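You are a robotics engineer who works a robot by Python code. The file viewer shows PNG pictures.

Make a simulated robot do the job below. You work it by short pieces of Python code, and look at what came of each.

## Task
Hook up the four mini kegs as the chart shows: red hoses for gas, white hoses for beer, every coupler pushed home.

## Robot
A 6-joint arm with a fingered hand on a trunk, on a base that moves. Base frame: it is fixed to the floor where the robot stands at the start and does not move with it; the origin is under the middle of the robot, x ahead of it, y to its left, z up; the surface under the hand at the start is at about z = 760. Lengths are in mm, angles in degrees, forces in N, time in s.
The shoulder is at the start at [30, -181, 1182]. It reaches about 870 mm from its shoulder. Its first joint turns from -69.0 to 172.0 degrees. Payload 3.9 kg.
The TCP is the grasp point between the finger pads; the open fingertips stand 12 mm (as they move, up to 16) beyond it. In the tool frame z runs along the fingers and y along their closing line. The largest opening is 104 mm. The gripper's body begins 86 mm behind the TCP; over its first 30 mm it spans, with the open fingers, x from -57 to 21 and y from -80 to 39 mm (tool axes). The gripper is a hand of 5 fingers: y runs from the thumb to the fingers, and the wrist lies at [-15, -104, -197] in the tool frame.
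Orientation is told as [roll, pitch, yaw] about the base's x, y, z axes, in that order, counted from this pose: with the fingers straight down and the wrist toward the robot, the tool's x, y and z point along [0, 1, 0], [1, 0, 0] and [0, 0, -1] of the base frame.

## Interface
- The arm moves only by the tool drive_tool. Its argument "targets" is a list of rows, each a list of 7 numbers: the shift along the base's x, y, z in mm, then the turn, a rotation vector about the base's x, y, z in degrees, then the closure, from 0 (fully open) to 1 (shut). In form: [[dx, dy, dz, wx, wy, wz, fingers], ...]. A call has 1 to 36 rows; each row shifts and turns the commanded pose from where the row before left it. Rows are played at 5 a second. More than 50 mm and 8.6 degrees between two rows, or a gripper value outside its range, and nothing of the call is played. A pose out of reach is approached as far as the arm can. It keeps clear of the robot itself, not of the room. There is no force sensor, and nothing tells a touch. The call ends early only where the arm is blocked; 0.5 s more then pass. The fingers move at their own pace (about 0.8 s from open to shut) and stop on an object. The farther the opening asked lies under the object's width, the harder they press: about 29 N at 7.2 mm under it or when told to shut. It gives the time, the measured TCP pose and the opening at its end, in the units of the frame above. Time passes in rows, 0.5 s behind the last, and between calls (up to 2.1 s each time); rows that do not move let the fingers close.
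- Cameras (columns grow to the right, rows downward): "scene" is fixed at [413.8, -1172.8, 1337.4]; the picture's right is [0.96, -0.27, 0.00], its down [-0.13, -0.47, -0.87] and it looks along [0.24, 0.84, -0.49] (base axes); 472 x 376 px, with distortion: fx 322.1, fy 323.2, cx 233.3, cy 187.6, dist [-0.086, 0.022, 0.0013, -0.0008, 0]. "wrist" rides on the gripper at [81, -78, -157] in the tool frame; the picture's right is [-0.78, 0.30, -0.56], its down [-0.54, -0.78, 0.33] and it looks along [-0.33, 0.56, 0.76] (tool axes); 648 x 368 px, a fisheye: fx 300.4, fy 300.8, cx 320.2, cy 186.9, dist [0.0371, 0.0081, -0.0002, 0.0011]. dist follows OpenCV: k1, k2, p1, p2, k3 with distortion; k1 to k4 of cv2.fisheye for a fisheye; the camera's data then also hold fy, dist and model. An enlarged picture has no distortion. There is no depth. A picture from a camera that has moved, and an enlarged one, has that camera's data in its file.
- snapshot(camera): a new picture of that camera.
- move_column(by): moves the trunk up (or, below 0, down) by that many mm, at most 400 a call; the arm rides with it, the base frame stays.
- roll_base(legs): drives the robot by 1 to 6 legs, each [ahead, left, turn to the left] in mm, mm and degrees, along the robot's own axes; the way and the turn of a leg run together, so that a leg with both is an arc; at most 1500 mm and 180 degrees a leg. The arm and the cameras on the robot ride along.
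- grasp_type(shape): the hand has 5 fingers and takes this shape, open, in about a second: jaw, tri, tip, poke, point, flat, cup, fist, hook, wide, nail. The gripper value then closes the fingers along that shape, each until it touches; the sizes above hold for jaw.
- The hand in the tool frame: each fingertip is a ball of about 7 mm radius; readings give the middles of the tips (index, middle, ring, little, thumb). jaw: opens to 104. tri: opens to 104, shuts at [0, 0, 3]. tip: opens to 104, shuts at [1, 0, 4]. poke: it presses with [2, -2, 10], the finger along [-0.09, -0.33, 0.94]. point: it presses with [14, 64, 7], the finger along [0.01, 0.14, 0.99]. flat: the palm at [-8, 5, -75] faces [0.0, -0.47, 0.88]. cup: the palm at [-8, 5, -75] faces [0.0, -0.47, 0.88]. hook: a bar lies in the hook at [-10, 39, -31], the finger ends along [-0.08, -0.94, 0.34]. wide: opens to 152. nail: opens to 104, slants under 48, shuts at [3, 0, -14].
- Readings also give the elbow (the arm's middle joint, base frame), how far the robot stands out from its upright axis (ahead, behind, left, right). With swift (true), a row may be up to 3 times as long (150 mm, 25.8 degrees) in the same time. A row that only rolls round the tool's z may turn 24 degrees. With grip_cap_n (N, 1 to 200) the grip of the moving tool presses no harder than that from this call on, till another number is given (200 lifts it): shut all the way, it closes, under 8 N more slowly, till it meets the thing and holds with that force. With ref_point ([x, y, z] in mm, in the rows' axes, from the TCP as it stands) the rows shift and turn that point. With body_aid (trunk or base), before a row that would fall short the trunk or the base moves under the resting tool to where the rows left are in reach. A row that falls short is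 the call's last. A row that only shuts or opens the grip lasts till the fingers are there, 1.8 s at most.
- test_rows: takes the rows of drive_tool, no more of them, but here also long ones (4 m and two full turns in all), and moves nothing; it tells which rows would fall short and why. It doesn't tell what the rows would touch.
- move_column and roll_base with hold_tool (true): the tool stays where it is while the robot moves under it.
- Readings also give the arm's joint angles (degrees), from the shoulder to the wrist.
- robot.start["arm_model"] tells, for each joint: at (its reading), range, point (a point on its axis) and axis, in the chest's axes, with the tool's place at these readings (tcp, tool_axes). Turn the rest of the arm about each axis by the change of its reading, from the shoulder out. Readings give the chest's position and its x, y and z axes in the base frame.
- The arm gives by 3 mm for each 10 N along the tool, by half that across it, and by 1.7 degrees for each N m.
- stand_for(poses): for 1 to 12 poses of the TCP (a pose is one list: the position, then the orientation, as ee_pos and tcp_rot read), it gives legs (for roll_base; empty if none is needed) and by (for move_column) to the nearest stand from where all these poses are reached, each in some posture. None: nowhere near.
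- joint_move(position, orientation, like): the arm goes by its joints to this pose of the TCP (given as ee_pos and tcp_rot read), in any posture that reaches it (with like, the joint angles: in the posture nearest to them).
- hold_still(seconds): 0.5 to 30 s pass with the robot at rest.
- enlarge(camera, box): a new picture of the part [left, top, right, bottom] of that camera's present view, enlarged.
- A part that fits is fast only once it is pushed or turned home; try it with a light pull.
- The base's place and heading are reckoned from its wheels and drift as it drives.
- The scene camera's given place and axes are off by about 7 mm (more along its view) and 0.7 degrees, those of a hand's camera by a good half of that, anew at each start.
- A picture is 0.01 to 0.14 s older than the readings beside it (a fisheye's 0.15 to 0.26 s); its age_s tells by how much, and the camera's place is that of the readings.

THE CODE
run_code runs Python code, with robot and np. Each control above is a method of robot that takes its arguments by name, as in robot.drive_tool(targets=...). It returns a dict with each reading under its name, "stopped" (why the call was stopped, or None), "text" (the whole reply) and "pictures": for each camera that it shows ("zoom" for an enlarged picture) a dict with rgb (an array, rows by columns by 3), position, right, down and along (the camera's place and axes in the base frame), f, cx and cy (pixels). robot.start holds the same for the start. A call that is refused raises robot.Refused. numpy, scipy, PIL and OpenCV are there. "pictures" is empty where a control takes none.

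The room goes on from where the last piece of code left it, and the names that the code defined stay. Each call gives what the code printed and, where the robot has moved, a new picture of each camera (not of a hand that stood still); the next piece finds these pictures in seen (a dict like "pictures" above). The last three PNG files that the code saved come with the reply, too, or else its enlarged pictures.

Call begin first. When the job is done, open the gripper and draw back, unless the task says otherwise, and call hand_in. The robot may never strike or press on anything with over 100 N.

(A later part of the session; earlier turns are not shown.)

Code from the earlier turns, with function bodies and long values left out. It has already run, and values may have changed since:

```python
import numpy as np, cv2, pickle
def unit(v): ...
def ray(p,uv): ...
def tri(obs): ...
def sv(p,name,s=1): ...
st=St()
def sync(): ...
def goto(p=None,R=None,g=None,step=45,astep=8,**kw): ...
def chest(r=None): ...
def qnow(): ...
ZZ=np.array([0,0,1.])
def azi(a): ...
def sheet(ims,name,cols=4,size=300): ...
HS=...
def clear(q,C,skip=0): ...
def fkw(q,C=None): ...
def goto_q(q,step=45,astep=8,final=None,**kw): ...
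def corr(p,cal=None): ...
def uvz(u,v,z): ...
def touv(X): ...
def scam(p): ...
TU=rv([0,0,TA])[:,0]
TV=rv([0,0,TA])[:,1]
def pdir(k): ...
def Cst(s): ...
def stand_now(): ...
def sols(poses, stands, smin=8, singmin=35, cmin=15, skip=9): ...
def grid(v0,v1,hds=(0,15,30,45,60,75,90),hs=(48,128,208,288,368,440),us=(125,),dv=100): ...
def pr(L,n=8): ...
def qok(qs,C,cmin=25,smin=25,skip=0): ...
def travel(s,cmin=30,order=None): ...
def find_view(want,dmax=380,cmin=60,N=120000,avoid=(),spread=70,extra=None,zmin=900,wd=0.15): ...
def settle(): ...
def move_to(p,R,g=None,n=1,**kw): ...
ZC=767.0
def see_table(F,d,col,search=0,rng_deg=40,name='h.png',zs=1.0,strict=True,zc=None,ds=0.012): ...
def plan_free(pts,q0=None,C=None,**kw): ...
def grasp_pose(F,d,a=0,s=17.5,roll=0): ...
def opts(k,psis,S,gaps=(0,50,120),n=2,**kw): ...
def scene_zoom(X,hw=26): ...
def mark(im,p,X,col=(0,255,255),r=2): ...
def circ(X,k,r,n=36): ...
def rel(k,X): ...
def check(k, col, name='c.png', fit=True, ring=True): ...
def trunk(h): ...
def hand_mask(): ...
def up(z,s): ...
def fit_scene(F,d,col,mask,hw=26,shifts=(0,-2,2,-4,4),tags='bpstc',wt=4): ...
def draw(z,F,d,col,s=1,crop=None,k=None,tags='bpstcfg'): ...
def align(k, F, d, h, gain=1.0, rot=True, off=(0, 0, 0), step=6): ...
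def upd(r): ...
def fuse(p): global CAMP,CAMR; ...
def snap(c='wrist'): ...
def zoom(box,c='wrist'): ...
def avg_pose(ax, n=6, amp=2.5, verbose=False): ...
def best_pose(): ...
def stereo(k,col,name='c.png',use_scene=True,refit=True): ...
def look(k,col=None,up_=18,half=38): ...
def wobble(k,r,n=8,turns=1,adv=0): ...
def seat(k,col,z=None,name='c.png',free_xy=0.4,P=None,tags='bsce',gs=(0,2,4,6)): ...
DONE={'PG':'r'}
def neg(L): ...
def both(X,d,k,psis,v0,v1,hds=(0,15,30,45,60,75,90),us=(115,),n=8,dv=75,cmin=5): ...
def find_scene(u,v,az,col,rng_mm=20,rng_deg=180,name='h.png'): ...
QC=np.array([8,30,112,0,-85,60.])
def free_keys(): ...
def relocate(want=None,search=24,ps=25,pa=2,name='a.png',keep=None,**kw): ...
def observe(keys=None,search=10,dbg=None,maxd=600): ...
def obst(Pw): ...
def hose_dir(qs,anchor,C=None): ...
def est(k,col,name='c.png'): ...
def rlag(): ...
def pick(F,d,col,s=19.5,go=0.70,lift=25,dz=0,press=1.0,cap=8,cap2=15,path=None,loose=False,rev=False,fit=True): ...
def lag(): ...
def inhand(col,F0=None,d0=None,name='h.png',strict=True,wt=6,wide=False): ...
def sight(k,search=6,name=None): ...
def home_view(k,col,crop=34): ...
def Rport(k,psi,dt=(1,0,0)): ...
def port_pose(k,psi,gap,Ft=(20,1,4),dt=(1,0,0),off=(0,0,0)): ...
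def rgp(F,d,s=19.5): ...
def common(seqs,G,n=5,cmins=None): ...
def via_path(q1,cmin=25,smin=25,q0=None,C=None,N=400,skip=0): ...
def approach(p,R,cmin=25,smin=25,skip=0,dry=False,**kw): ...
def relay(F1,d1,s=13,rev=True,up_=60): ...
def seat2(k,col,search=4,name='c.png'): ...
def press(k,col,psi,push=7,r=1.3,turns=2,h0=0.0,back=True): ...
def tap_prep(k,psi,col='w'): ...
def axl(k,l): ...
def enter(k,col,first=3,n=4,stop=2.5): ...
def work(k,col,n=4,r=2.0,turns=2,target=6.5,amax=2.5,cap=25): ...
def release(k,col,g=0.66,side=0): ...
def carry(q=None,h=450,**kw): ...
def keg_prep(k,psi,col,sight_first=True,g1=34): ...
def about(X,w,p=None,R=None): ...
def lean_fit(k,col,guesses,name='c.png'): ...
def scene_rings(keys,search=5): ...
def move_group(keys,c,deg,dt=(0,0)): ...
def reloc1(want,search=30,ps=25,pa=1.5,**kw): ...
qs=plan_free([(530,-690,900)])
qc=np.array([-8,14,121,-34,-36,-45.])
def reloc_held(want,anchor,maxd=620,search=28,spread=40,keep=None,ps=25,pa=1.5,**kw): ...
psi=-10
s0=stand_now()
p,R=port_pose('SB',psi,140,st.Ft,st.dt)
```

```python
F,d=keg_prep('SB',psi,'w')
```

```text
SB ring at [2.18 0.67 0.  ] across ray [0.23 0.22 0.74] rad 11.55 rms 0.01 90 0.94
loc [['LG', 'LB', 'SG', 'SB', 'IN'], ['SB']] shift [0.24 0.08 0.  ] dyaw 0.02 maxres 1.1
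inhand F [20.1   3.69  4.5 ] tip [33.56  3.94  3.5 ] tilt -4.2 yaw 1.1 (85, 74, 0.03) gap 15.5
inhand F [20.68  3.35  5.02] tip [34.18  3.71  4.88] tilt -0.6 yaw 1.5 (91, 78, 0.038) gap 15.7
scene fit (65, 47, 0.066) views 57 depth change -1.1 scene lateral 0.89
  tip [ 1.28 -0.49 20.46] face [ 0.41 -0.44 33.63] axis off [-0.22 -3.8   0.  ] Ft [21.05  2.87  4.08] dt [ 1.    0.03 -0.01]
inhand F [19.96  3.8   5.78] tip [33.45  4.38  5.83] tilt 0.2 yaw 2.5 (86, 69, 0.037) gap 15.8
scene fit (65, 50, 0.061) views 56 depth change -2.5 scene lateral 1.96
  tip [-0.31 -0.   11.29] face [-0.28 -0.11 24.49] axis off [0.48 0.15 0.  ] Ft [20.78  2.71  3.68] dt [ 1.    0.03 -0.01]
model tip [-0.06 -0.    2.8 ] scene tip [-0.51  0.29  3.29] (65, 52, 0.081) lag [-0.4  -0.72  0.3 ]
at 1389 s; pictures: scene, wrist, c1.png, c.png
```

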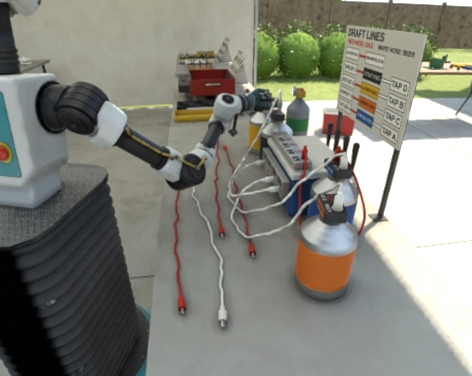

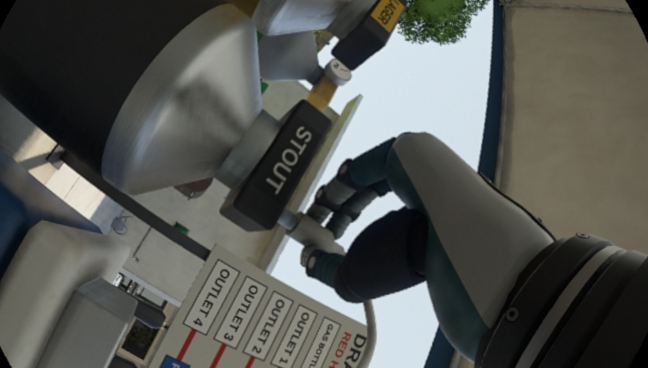

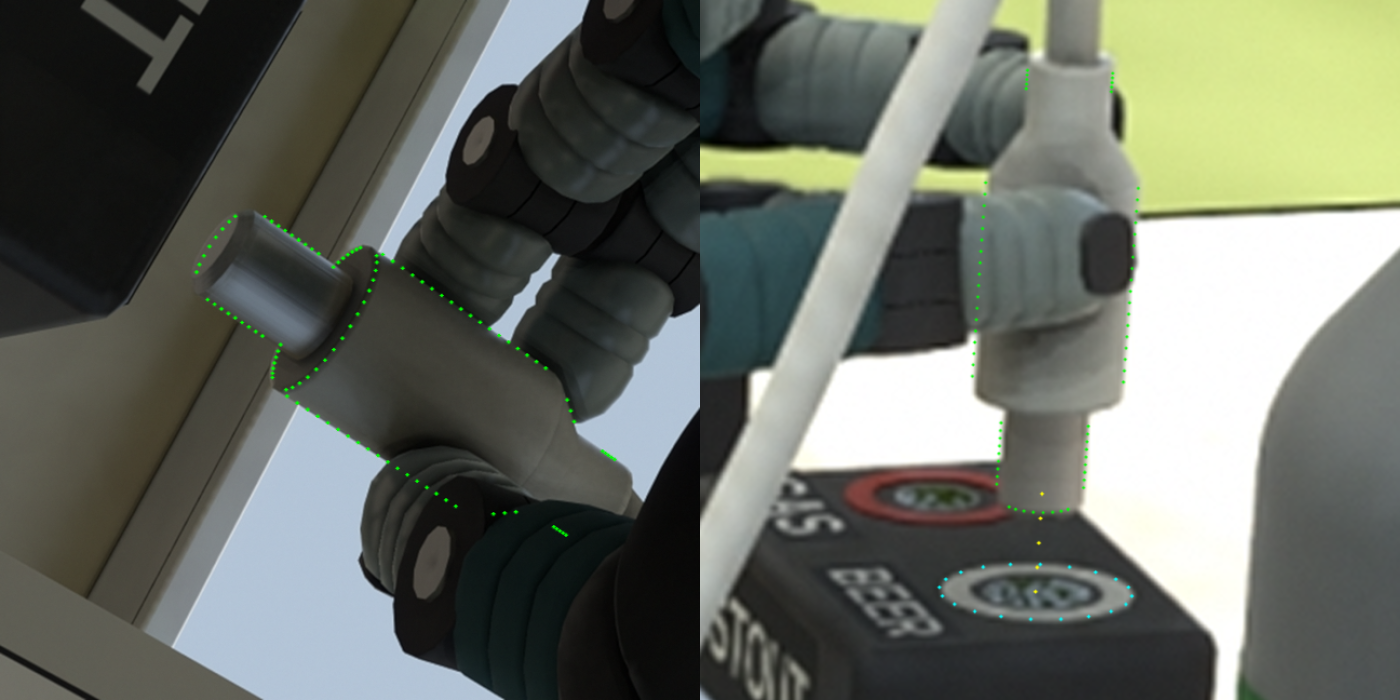

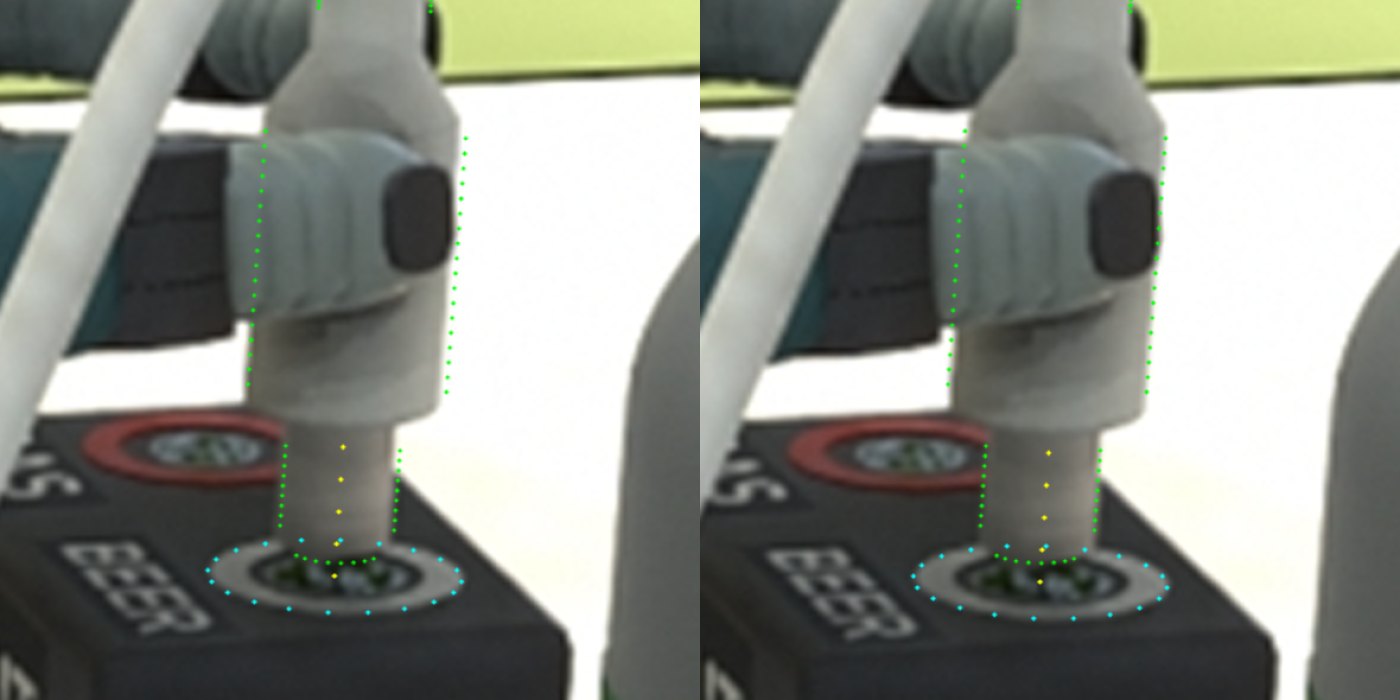

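```python
goto(st.cp+0.45*TU)
ims=enter('SB','w',first=1.0)
if len(ims)>2: ims=ims[-1:]+work('SB','w',n=5,r=1.6,turns=2,target=6)
sheet(ims,'c.png',cols=3,size=450)
```

```text
in 3.5 [ 0.4  -0.61  0.58] 16.3
in 6.0 [-0.11  0.26  2.47] 16.4
in 8.5 [-0.39  0.41  3.85] 17.0
adv 2.2 [-0.52 -1.33  7.86] [ 0.17 -0.34  0.13] 14.0
adv 0.0 [-0.31 -1.58  7.44] [-0.04 -0.24  0.09] 13.9
adv 0.0 [-0.23  0.27  1.53] [-0.07  0.3  -0.04] 13.4
adv 2.5 [-0.11 -0.47  1.95] [0.15 0.18 0.06] 13.5
adv 2.5 [-0.7   0.31  3.34] [0.03 0.11 0.14] 13.4
at 1413 s; pictures: scene, wrist, c.png
```

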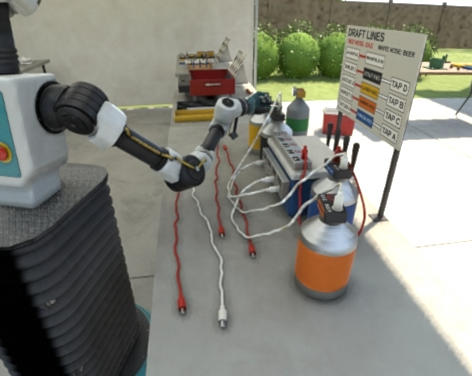

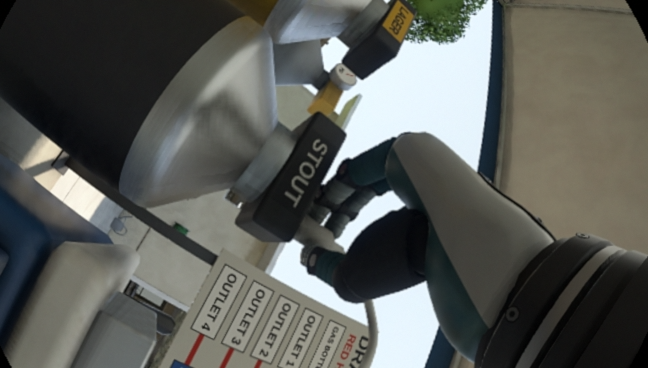

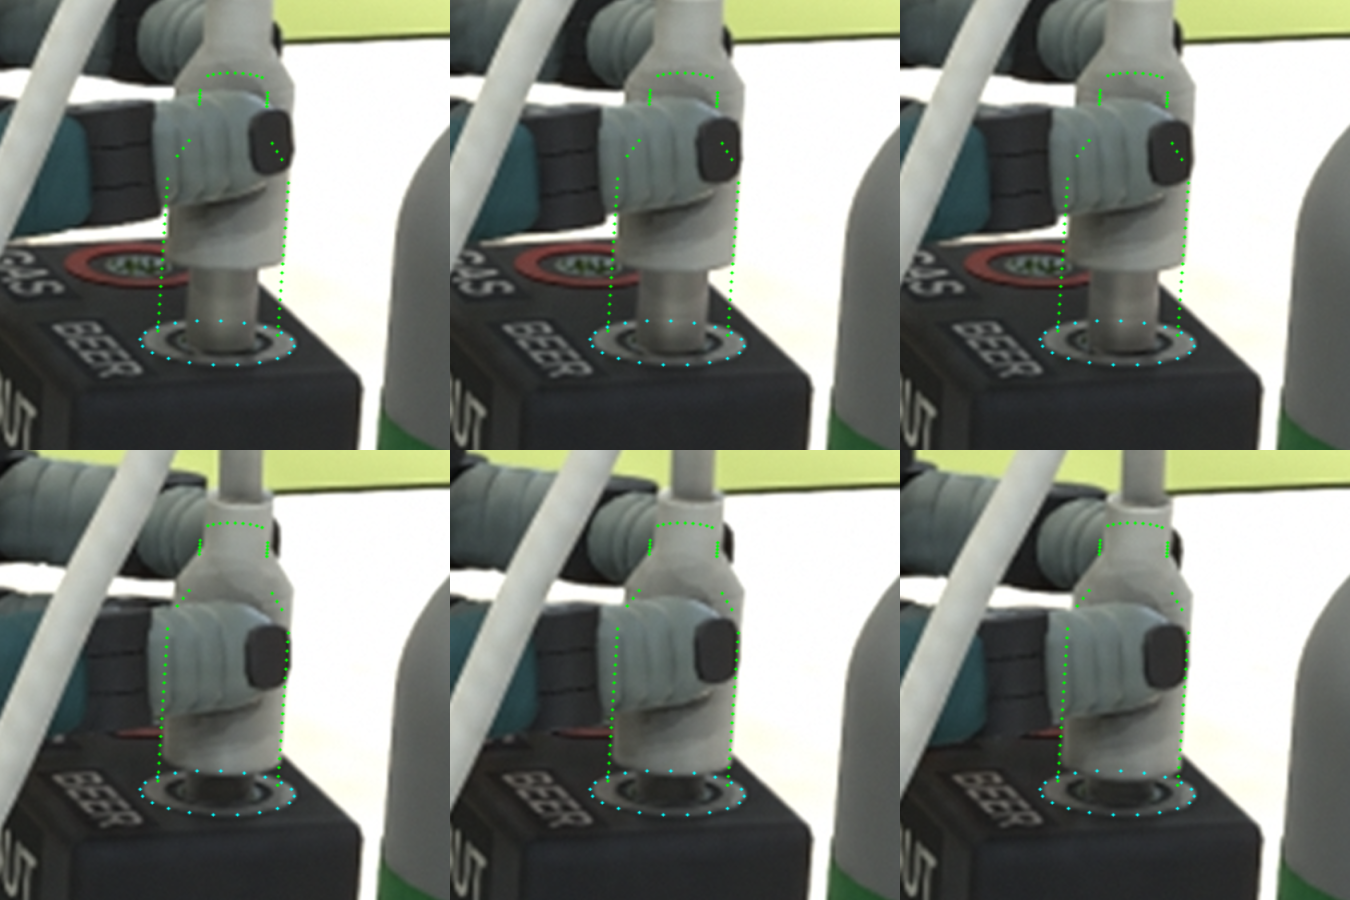

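```python
ims=work('SB','w',n=6,r=1.8,turns=1,target=6.3,cap=None)
sheet(ims,'c.png',cols=3,size=450)
```

```text
adv 2.5 [-0.38 -0.23  4.83] [0.02 0.03 0.19] 13.7
adv 1.5 [-0.34 -0.37  5.83] [0.03 0.04 0.17] 13.8
adv 0.5 [-1.02 -1.13  5.64] [-0.01  0.11  0.11] 13.9
adv 0.7 [-0.36 -0.27  4.96] [-0.01  0.13  0.13] 13.8
adv 1.3 [-0.39 -0.22  5.69] [0.22 0.07 0.06] 12.9
adv 0.6 [0.27 0.01 5.12] [0.27 0.05 0.19] 14.0
at 1427 s; pictures: scene, wrist, c.png
```

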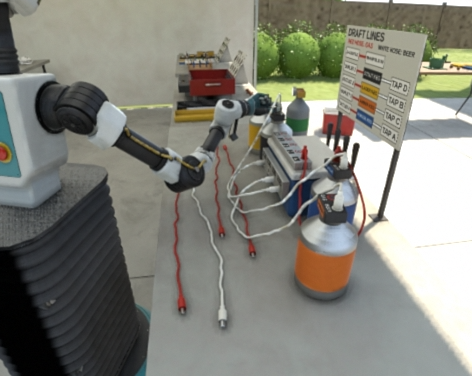

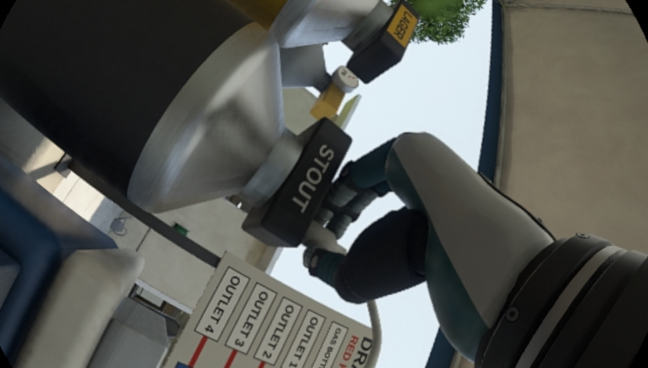

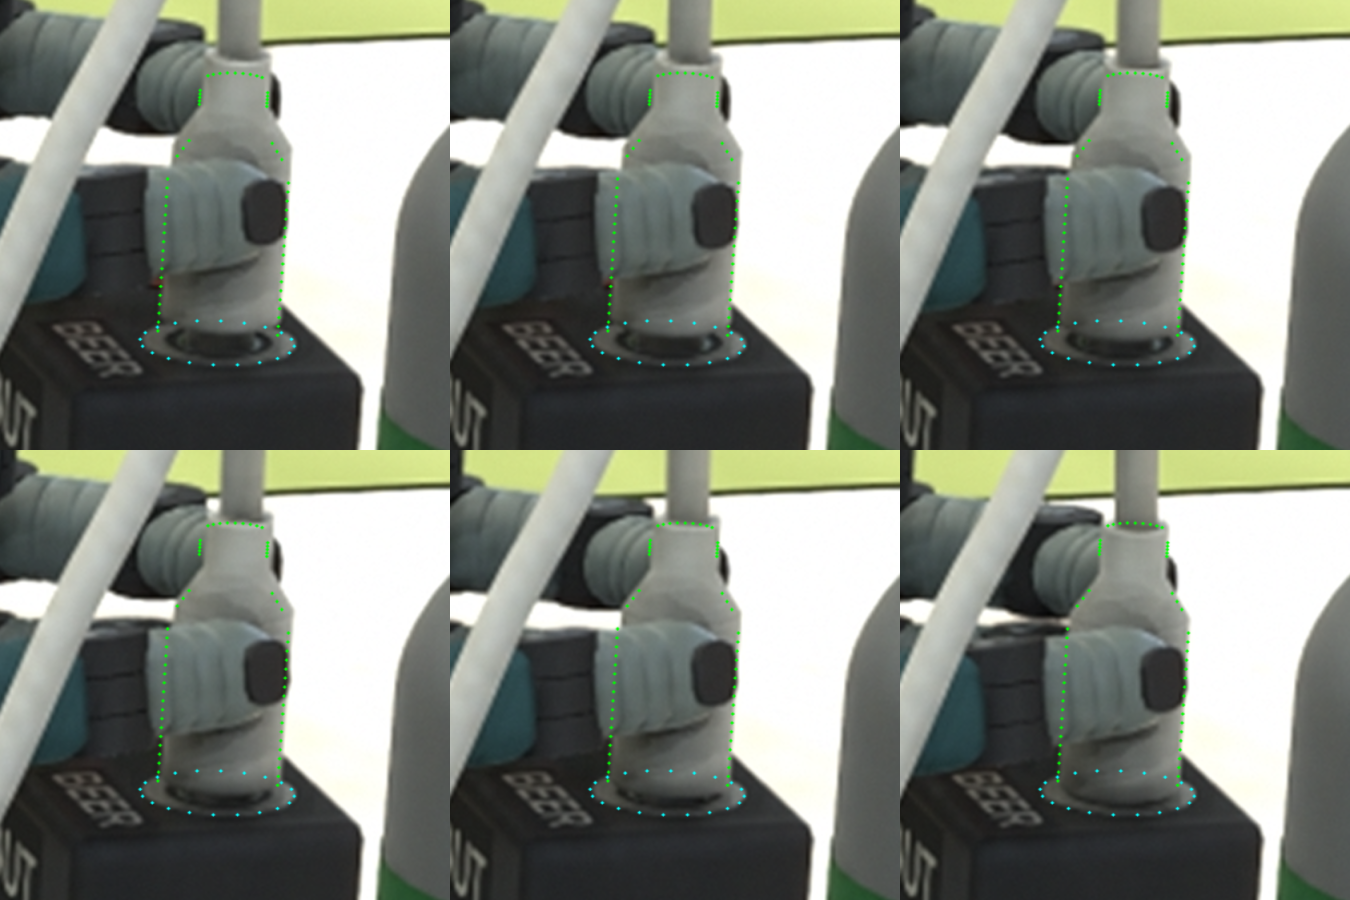

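```python
ims=work('SB','w',n=2,r=1.6,turns=1,target=6.8,cap=None)
release('SB','w',g=0.68); X=seat2('SB','w'); sheet(ims,'c1.png',cols=2,size=450)
```

```text
adv 1.7 [-0.19  0.08  7.19] [ 0.29 -0.09  0.17] 14.0
adv 0.0 [0.55 0.32 6.11] [ 0.22 -0.01  0.16] 13.9
ring [ 0.67 -0.22  0.  ] 50 0.05
SB face [-0.04  0.01 -0.34] lean [0.02 0.11 0.  ] (61, 53, 0.083)
at 1438 s; pictures: scene, wrist, c.png, c1.png
```

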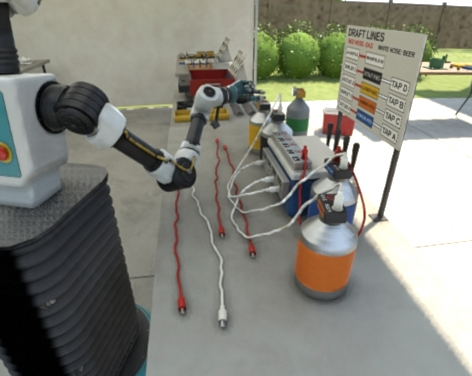

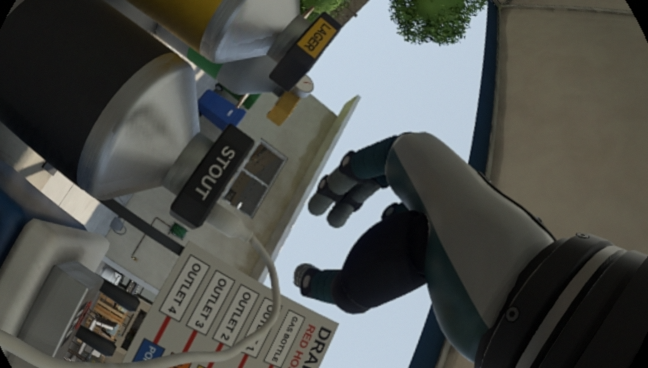

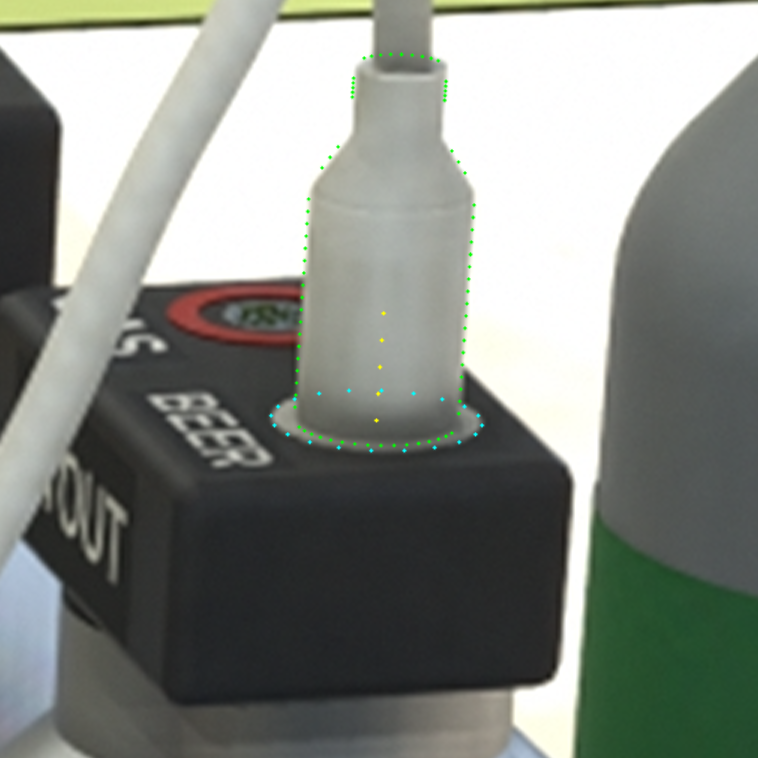

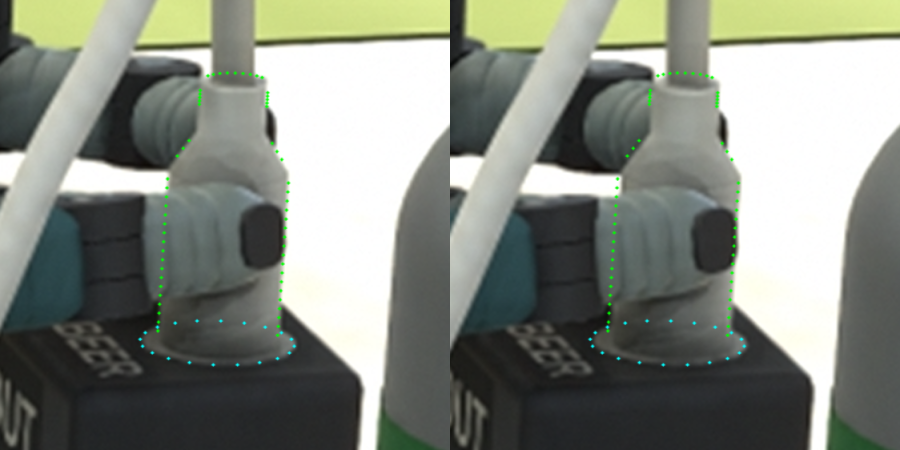

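```python
DONE['SB']='w'
goto(st.cp-70*st.R[:,2]+40*ZZ+30*TV,step=20)
F,d=uvz(537,78,ZC),azi(90); g,Rg=grasp_pose(F,d,s=19.5)
G=grid(0,400,us=(40,115),hds=(30,37,45,52,60),hs=(345,400,450),dv=50)
ks,Ls=common([[(g+[0,0,80],Rg),(g,Rg)],[port_pose('B',8,gp) for gp in (0,60,120)]],G,n=4,cmins=(0,-5))
for b in Ls: print([(k,b[k][1][3],round(b[k][0])) for k in sorted(b,key=lambda k:-b[k][0])[:6]])
qs=via_path(QC,cmin=30,C=Cst((*stand_now()[:3],450))); print(touv(st.p), touv(fkw(QC,Cst((*stand_now()[:3],450)))[0]))
```

```text
[35, 10]
(115, 150, 45) | 19 h450 [-38.  21. 122. -17. -64.  66.] c42 | 22 h450 [ 12.  45.  52.  19. -86. 113.] c13
(115, 200, 37) | 22 h450 [-37.  25. 121. -12. -60.  61.] c42 | 17 h400 [ 23.  44.  52.  12. -89. 103.] c13
(115, 150, 37) | 15 h400 [-28.  14. 129. -14. -74.  48.] c42 | 13 h400 [ 25.  39.  55.   7. -94. 106.] c13
(115, 100, 45) | 13 h400 [-28.  11. 129. -20. -77.  53.] c42 | 18 h450 [ 16.  41.  54.  13. -90. 115.] c13
[((40, 300, 30), 450, 34), ((40, 250, 30), 450, 29), ((40, 250, 37), 450, 29), ((40, 200, 37), 450, 28), ((40, 150, 45), 450, 27), ((40, 50, 60), 450, 26)]
[((115, 150, 45), 450, 22), ((115, 50, 52), 450, 19), ((115, 100, 45), 450, 18), ((115, 200, 37), 400, 17), ((115, 150, 37), 400, 13), ((115, 100, 37), 450, 11)]
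[ 755.96  105.95 1088.8 ] [ 662.24   -0.96 1035.05]
at 1439 s; pictures: scene, wrist
```

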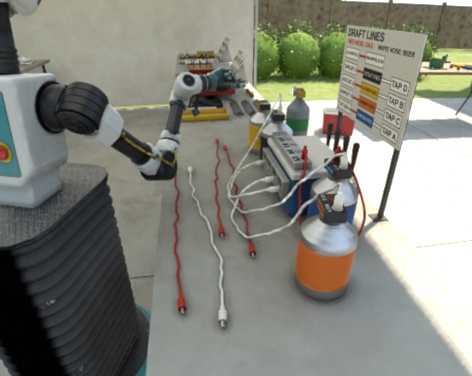

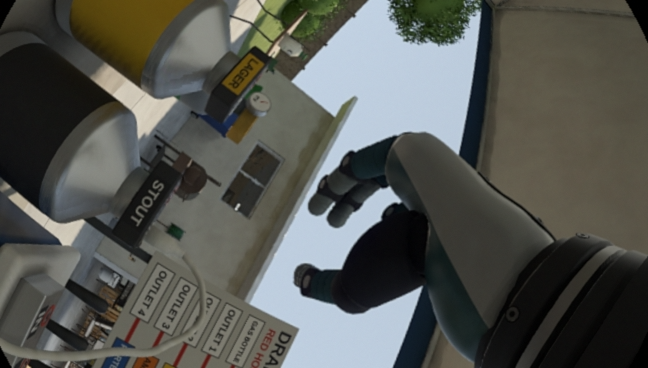

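```python
carry()
travel((115,150,45,450),order='move_first')
relocate(['SG','IN','M1','B'],search=28,zmin=1080,name=None)
V1=corr(snap()); sv(V1,'c1.png',2)
S1=scam(zoom([205,70,325,230],'scene')); sv(S1,'c.png',2)
```

```text
stand [119. 151.  45. 449.] move_first 80
loc [['SG', 'IN', 'M1', 'M2', 'M3', 'B']] shift [1.4  9.48 0.  ] dyaw 0.73 maxres 0.6
at 1456 s; pictures: scene, wrist, c1.png, c.png
```

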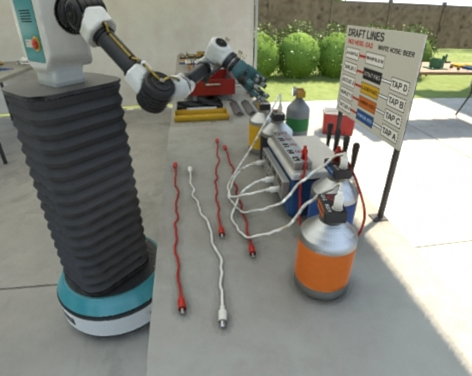

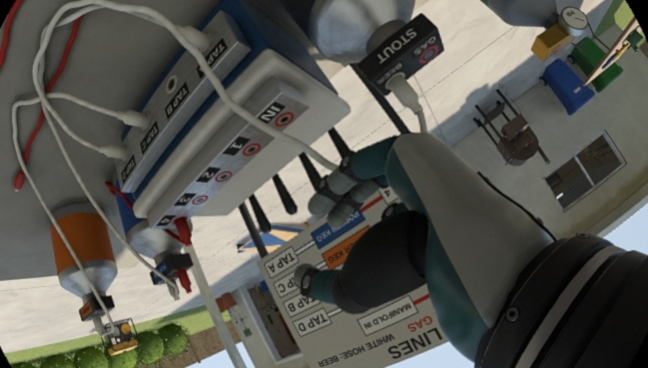

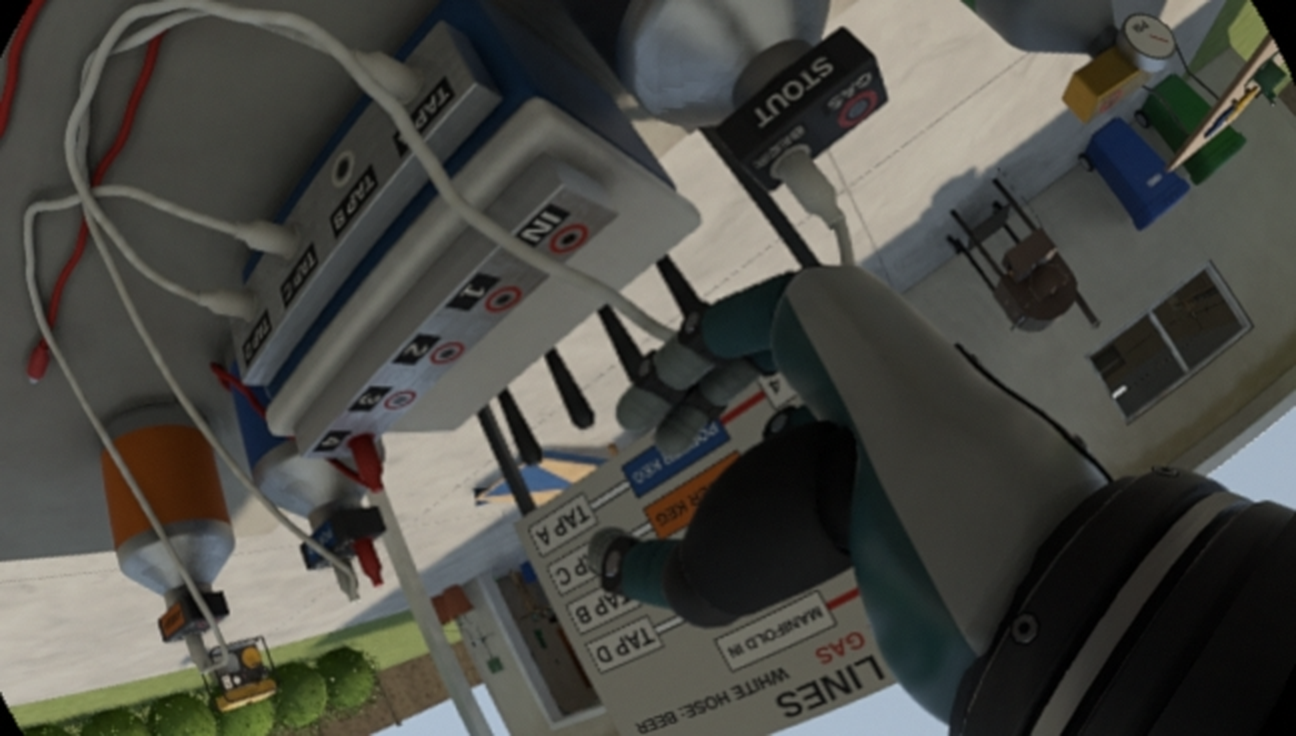

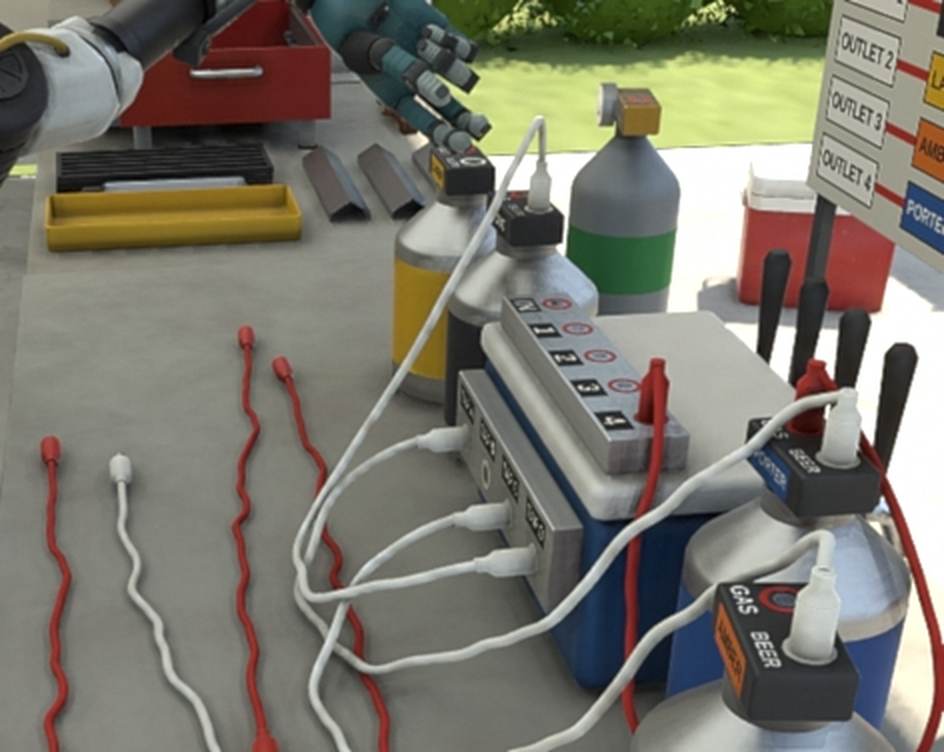

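```python
def dens(P,n=12): P=np.array(P,float); return np.vstack([np.linspace(a,b,n,endpoint=False) for a,b in zip(P[:-1],P[1:])]+[P[-1:]])
def tri_poly(c1,P1,c2,P2):
    D2=ray(c2,dens(P2)); out=[]
    for uv in P1:
        d=ray(c1,np.array(uv,float)); n=np.cross(d,D2); n/=np.linalg.norm(n,axis=1)[:,None]; e=np.abs(n@(c2['position']-c1['position'])); i=e.argmin()
        X,_=tri([(c1,np.array(uv,float)),(c2,dens(P2)[i])]); out.append(np.r_[touv(X),e[i]])
    return np.array(out)
Pw=(np.array([(680,340),(600,295),(520,250),(460,210),(420,150),(380,90),(330,40),(260,15),(190,3),(140,12),(100,55)])+.5)/2-.5
Ps=(np.array([(540,120),(520,150),(490,220),(455,280),(420,345),(380,410),(340,470),(310,520),(297,555)])+.5)/2-.5
H2=tri_poly(V1,Pw,S1,Ps); print(H2.round(0))
HP=dens(H2[:,:3],4)
for psi in (-5,5,15,25):
    for gp in (0,30,60,100):
        p,R=port_pose('B',psi,gp); X=touv(p+HS[:,:3]@R.T); D=np.linalg.norm(X[:,None]-HP[None],axis=2).min(1)-HS[:,3]-3
        print(psi,gp,round(D.min()),D.argmin(),end=' | ')
    print()
```

```text
[[ 848.  -27. 1043.    2.]
 [ 831.  -41. 1012.    1.]
 [ 810.  -54.  982.    0.]
 [ 793.  -62.  957.    0.]
 [ 779.  -60.  927.    2.]
 [ 764.  -56.  899.    2.]
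 [ 745.  -59.  865.    1.]
 [ 720.  -74.  839.    2.]
 [ 693.  -96.  809.    0.]
 [ 675. -119.  791.    1.]
 [ 666. -150.  792.    1.]]
-5 0 -24 13 | -5 30 -18 16 | -5 60 -14 15 | -5 100 17 15 | 
5 0 -7 13 | 5 30 2 15 | 5 60 1 15 | 5 100 24 15 | 
15 0 16 13 | 15 30 30 13 | 15 60 33 15 | 15 100 33 2 | 
25 0 40 13 | 25 30 49 8 | 25 60 38 2 | 25 100 36 2 |
at 1456 s; pictures: none, as the robot has not moved
```

```python
obst_nohose=obst
HOSES={'w2':dens(np.vstack([[[894,53,1026],[890,35,1060],[870,0,1065]],H2[:8,:3]]),3),
       'w4':dens([[931,-431,1026],[905,-395,1000],[850,-380,920],[790,-375,850],[740,-340,800]],4),
       'w3':dens([[836,-610,1026],[850,-570,1020],[830,-535,970],[780,-500,880],[720,-450,810]],4)}
USEH=[True]
def obst(Pw):
    o=obst_nohose(Pw)
    if USEH[0] and HOSES:
        P=touv(Pw); H=np.vstack(list(HOSES.values())); sh=P.shape[:-1]; from scipy.spatial import cKDTree
        o['hoses']=cKDTree(H).query(P.reshape(-1,3))[0].reshape(sh)+8
    return o
print(clear(qnow(),chest()))
F,d=uvz(537,78,ZC),azi(90); g,Rg=grasp_pose(F,d,s=19.5); st.g=0.7
approach(g+[0,0,70],Rg,step=30,astep=6); settle()
F,d=see_table(F,d,'w',search=20,rng_deg=15,zs=0.4,strict=False)
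pick(F,d,'w',lift=35)
pr(neg(sols([port_pose('B',15,gp,st.Ft,st.dt) for gp in (0,60,100)],[stand_now()],cmin=-5,singmin=20)))
pr(neg(sols([port_pose('B',15,gp,st.Ft,st.dt) for gp in (0,60,120)],[stand_now()],cmin=-5,singmin=20)))
```

```text
[51.43]
table F [538.23  76.53 767.68] az 90.0 dz -0.01 (108, 102, 0.019) score 0.82
table F [539.37  76.62 767.64] az 89.8 dz -0.01 (108, 101, 0.019) score 0.0
down [-0.57 -0.58  1.54]
closed 15.6 [0.64 0.36 0.2 ]
inhand F [19.21  1.74  4.58] tip [32.7   1.9   4.39] tilt -0.8 yaw 0.7 (88, 79, 0.049) gap 13.8
[[9.9, 14.6, 3.2], [-9.5, 14.8, 2.8], [-25.4, -4.4, -66.6], [-36.5, -4.9, -70.3], [0.3, -11.9, 2.4]]
19 (120, 152, 44, 449) [  9.  49.  56.  29. -84. 111.] [-32.  67.  92.  50. -76. 141.] 11
12 (120, 152, 44, 449) [  9.  49.  56.  29. -84. 111.] [-41.  73.  97.  54. -70. 149.] 11
at 1473 s; pictures: scene, wrist, h.png
```

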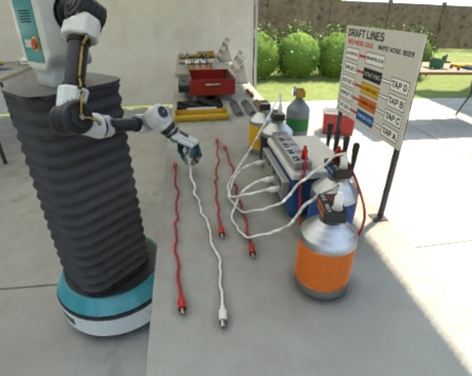

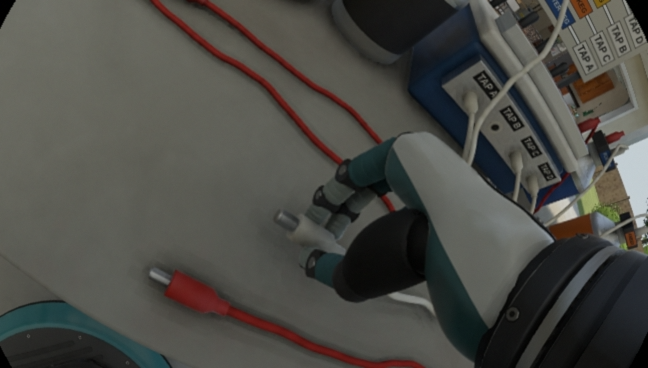

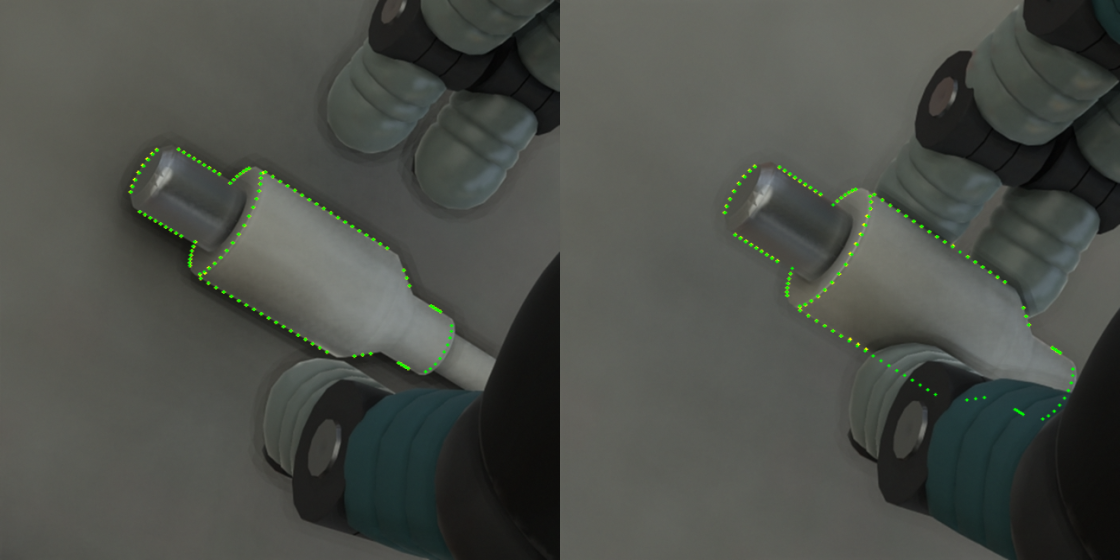

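```python
psi=15
qs=plan_free([(560,40,900)]); sync(); goto_q(qs[0],step=18,astep=4)
p,R=port_pose('B',psi,108,st.Ft,st.dt)
qs=approach(p+[0,0,6],R,dry=True,cmin=20,smin=22); hose_dir([qnow()]+qs,(580,-400,770))
approach(p+[0,0,6],R,step=16,astep=4,cmin=20,smin=22)
F,d=tap_prep('B',psi)
```

```text
[-40.  19. 124. -34. -62.  60.] [560.  40. 900.] pin [-0.1  1.  -0.2] [ 59. 104.  75.]
[559.  40. 901.] down [ 0.2 -0.2  1. ] anchor [-0.9 -0.1  0.5] 460
[573.  11. 844.] down [0. 0. 1.] anchor [-1.   0.2  0.2] 418
[598. -36. 817.] down [-0.   0.2  1. ] anchor [-0.9  0.5 -0. ] 367
[636. -91. 822.] down [0.  0.3 1. ] anchor [-0.7  0.8 -0. ] 319
[ 683. -139.  857.] down [0.  0.3 1. ] anchor [-0.4  0.9  0.1] 294
B ring at [0.   1.45 0.24] across ray [ 0.12  1.35 -0.24] rad 11.37 rms 0.03 90 0.47
loc [['SG', 'IN', 'M1', 'M2', 'M3', 'B'], ['B']] shift [0.31 0.59 0.  ] dyaw -0.04 maxres 1.1
inhand F [19.33  1.54  4.51] tip [32.83  1.63  4.35] tilt -0.7 yaw 0.4 (89, 77, 0.016) gap 13.8
inhand F [19.22  1.8   4.59] tip [32.72  1.82  4.41] tilt -0.8 yaw 0.1 (90, 71, 0.017) gap 13.6
scene fit (26, 22, 0.137) views 75 depth change 0.6 scene lateral 0.58
  tip [-37.94  -0.53  -0.19] face [-51.12  -0.41   0.44] axis off [ 0.    2.72 -0.5 ] Ft [19.01  2.07  5.11] dt [1.   0.02 0.03]
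inhand F [19.26  1.76  4.54] tip [32.75  1.76  4.35] tilt -0.8 yaw 0.0 (88, 72, 0.021) gap 13.6
scene fit (34, 20, 0.07) views 74 depth change -2.6 scene lateral -2.31
  tip [-25.04   0.93   4.32] face [-38.18   0.66   3.07] axis off [-0.   -5.42  1.17] Ft [20.13  0.65  2.34] dt [ 1.   -0.02 -0.06]
model tip [-4.03  0.19  0.83] scene tip [-4.56 -1.01 -1.79] (24, 24, 0.048) lag [ 0.56 -1.37 -1.69]
at 1492 s; pictures: scene, wrist, c1.png, c.png
```

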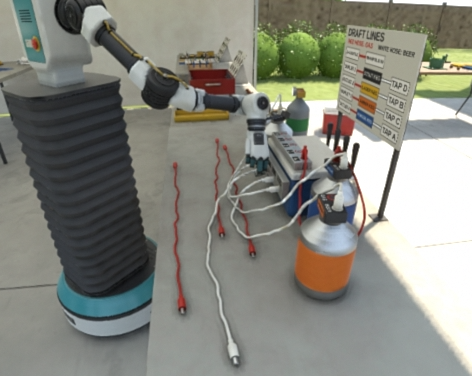

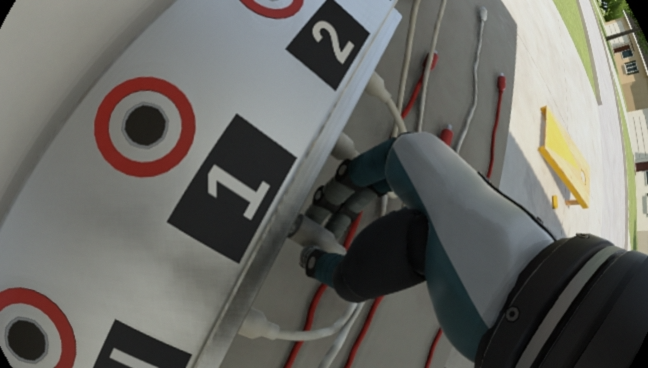

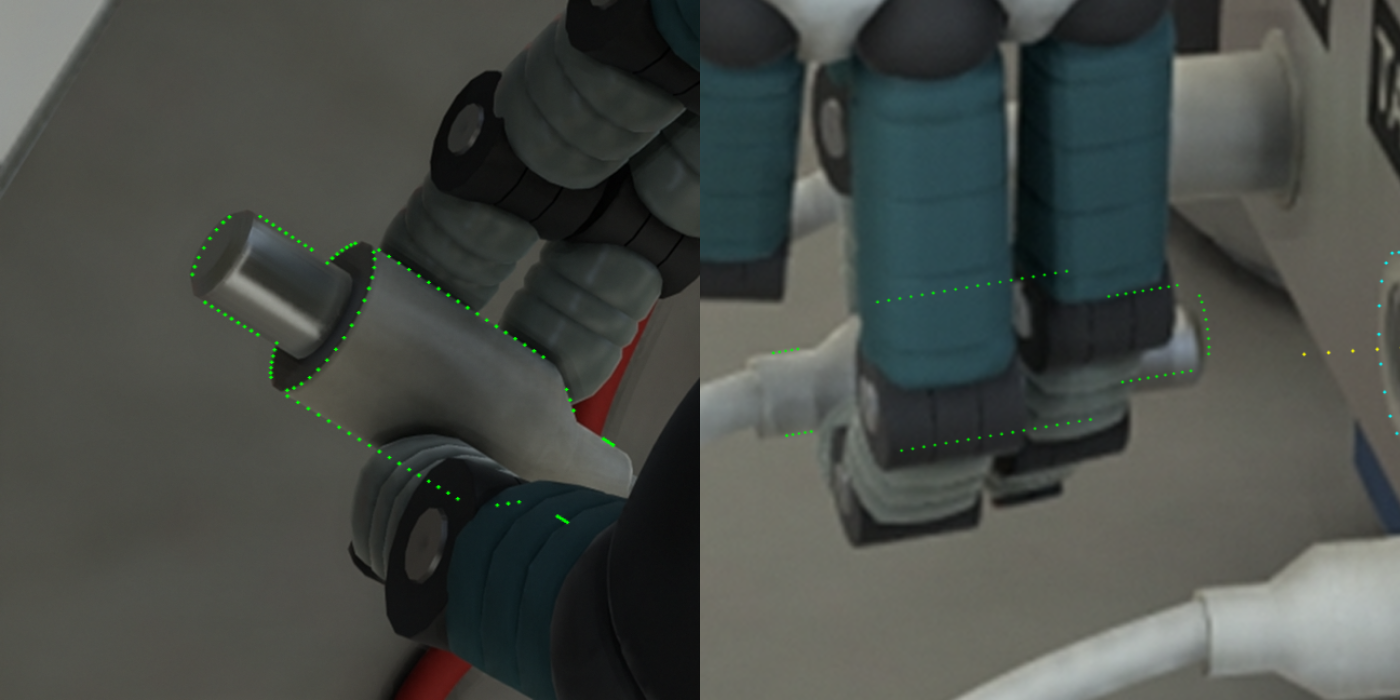

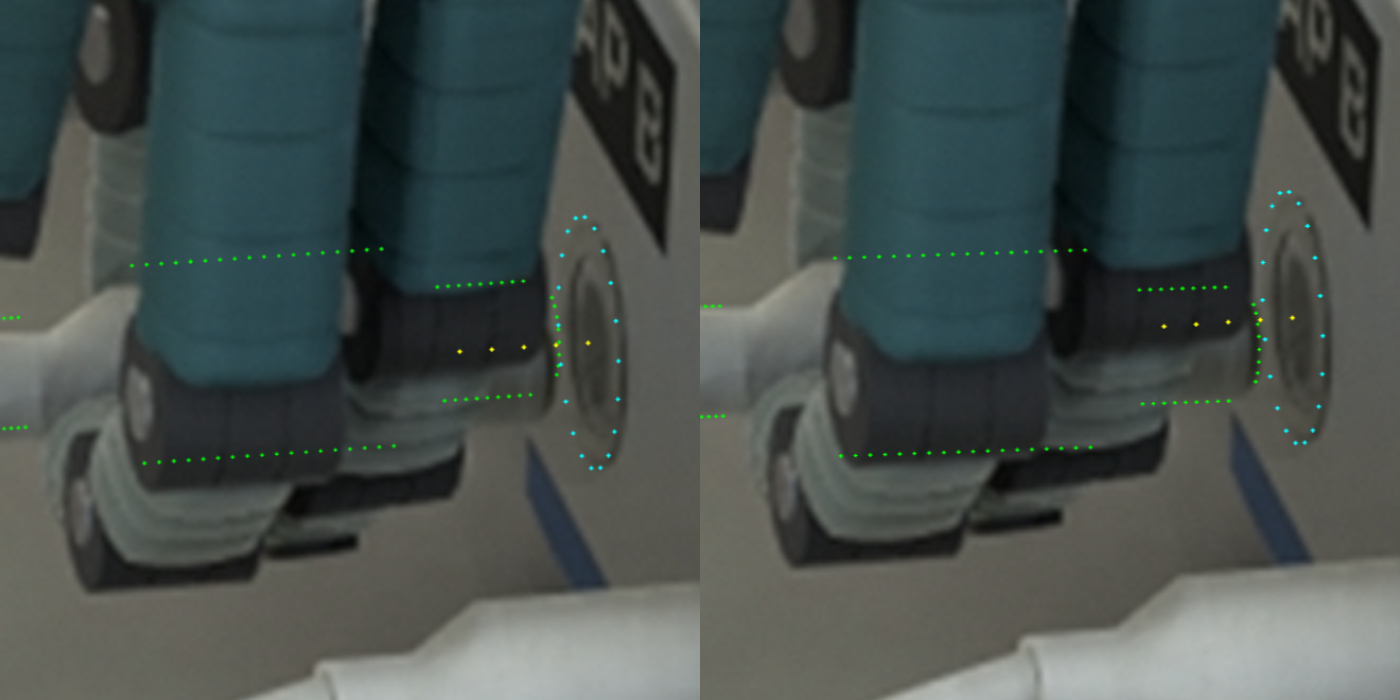

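```python
goto(st.cp-12*TU)
st.Ft=np.array([19.4,1.6,4.3]); st.dt=unit([1,0.003,-0.012])
move_to(*port_pose('B',psi,13.2+14,st.Ft,st.dt),step=6,astep=3); avg_pose(TU,6,amp=2); settle()
P,R=best_pose(); F=P+R@st.Ft; d=R@st.dt; align('B',F,d,4); snap()
F,d=est('B','w')
```

```text
model tip [-4.  0.  0.] scene tip [-3.95  0.64  1.28] (28, 20, 0.093) lag [-0.42  1.05  0.75]
at 1499 s; pictures: scene, wrist, c.png
```

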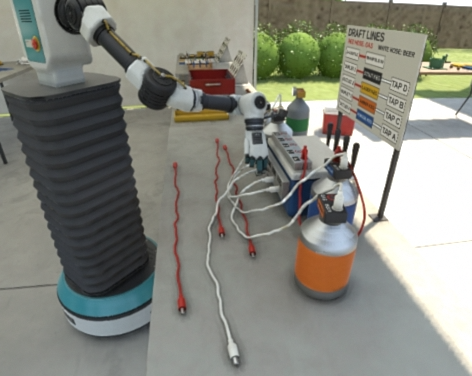

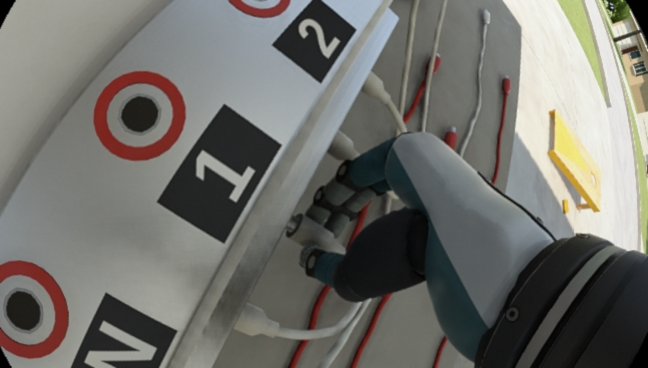

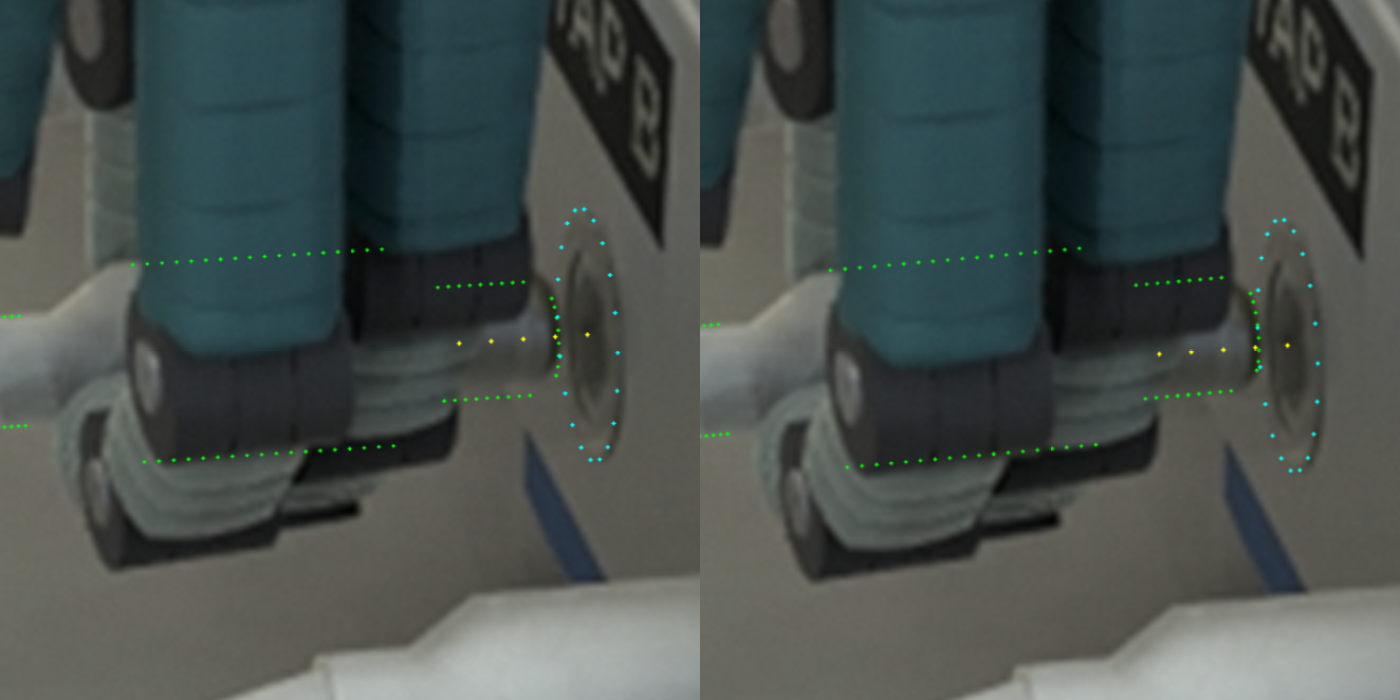

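```python
src='''
def enter(k,col,h,first=None,stop=2.5):
    # h: present distance of the tip from the port
    d=pdir(k); ims=[]; first=max(0,h-1.8) if first is None else first; goto(st.cp+first*d); tot=first
    for i in range(4):
        goto(st.cp+2.5*d); tot+=2.5; l=lag(); print('in',round(tot-h,1),l,st.r['finger_gap'])
        if axl(k,l)>2.0 and tot-h-axl(k,l)<2.5:
            for r in (1.3,2.2,3.0):
                wobble(k,r,turns=1); l=lag(); print('  search',r,l)
                if tot-h-axl(k,l)>=2.8 or axl(k,l)<1.5: break
            else: st.l=l; st.ok=False; return [home_view(k,col)]
        elif axl(k,l)>stop: break
    st.l=l; st.ok=True; return [home_view(k,col)]
'''
open('lib44.py','w').write(src); exec(src)
goto(st.cp-1.1*ZZ-0.4*TV)
ims=enter('B','w',4.0)
if st.ok: ims+=work('B','w',n=5,r=1.6,turns=1,target=5.3)
sheet(ims,'c.png',cols=3,size=450)
```

```text
in 0.7 [0.45 0.68 0.23] 13.3
in 3.2 [-0.72  2.16 -1.21] 13.3
in 5.7 [-1.16  0.38 -0.67] 13.2
in 8.2 [-0.62  0.1  -0.39] 13.2
adv 2.5 [-1.87 -0.17  0.11] [-0.05  0.19 -0.09] 10.7
adv 2.5 [-2.78 -1.24 -0.31] [-0.04  0.24 -0.12] 10.7
adv 2.5 [-4.74 -0.75 -1.65] [-0.07  0.38 -0.13] 10.4
adv 0.6 [-3.13  0.46  0.33] [-0.06  0.27  0.13] 11.2
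adv 2.2 [-4.56 -0.7  -0.51] [-0.08  0.31 -0.12] 10.6
at 1514 s; pictures: scene, wrist, c.png
```

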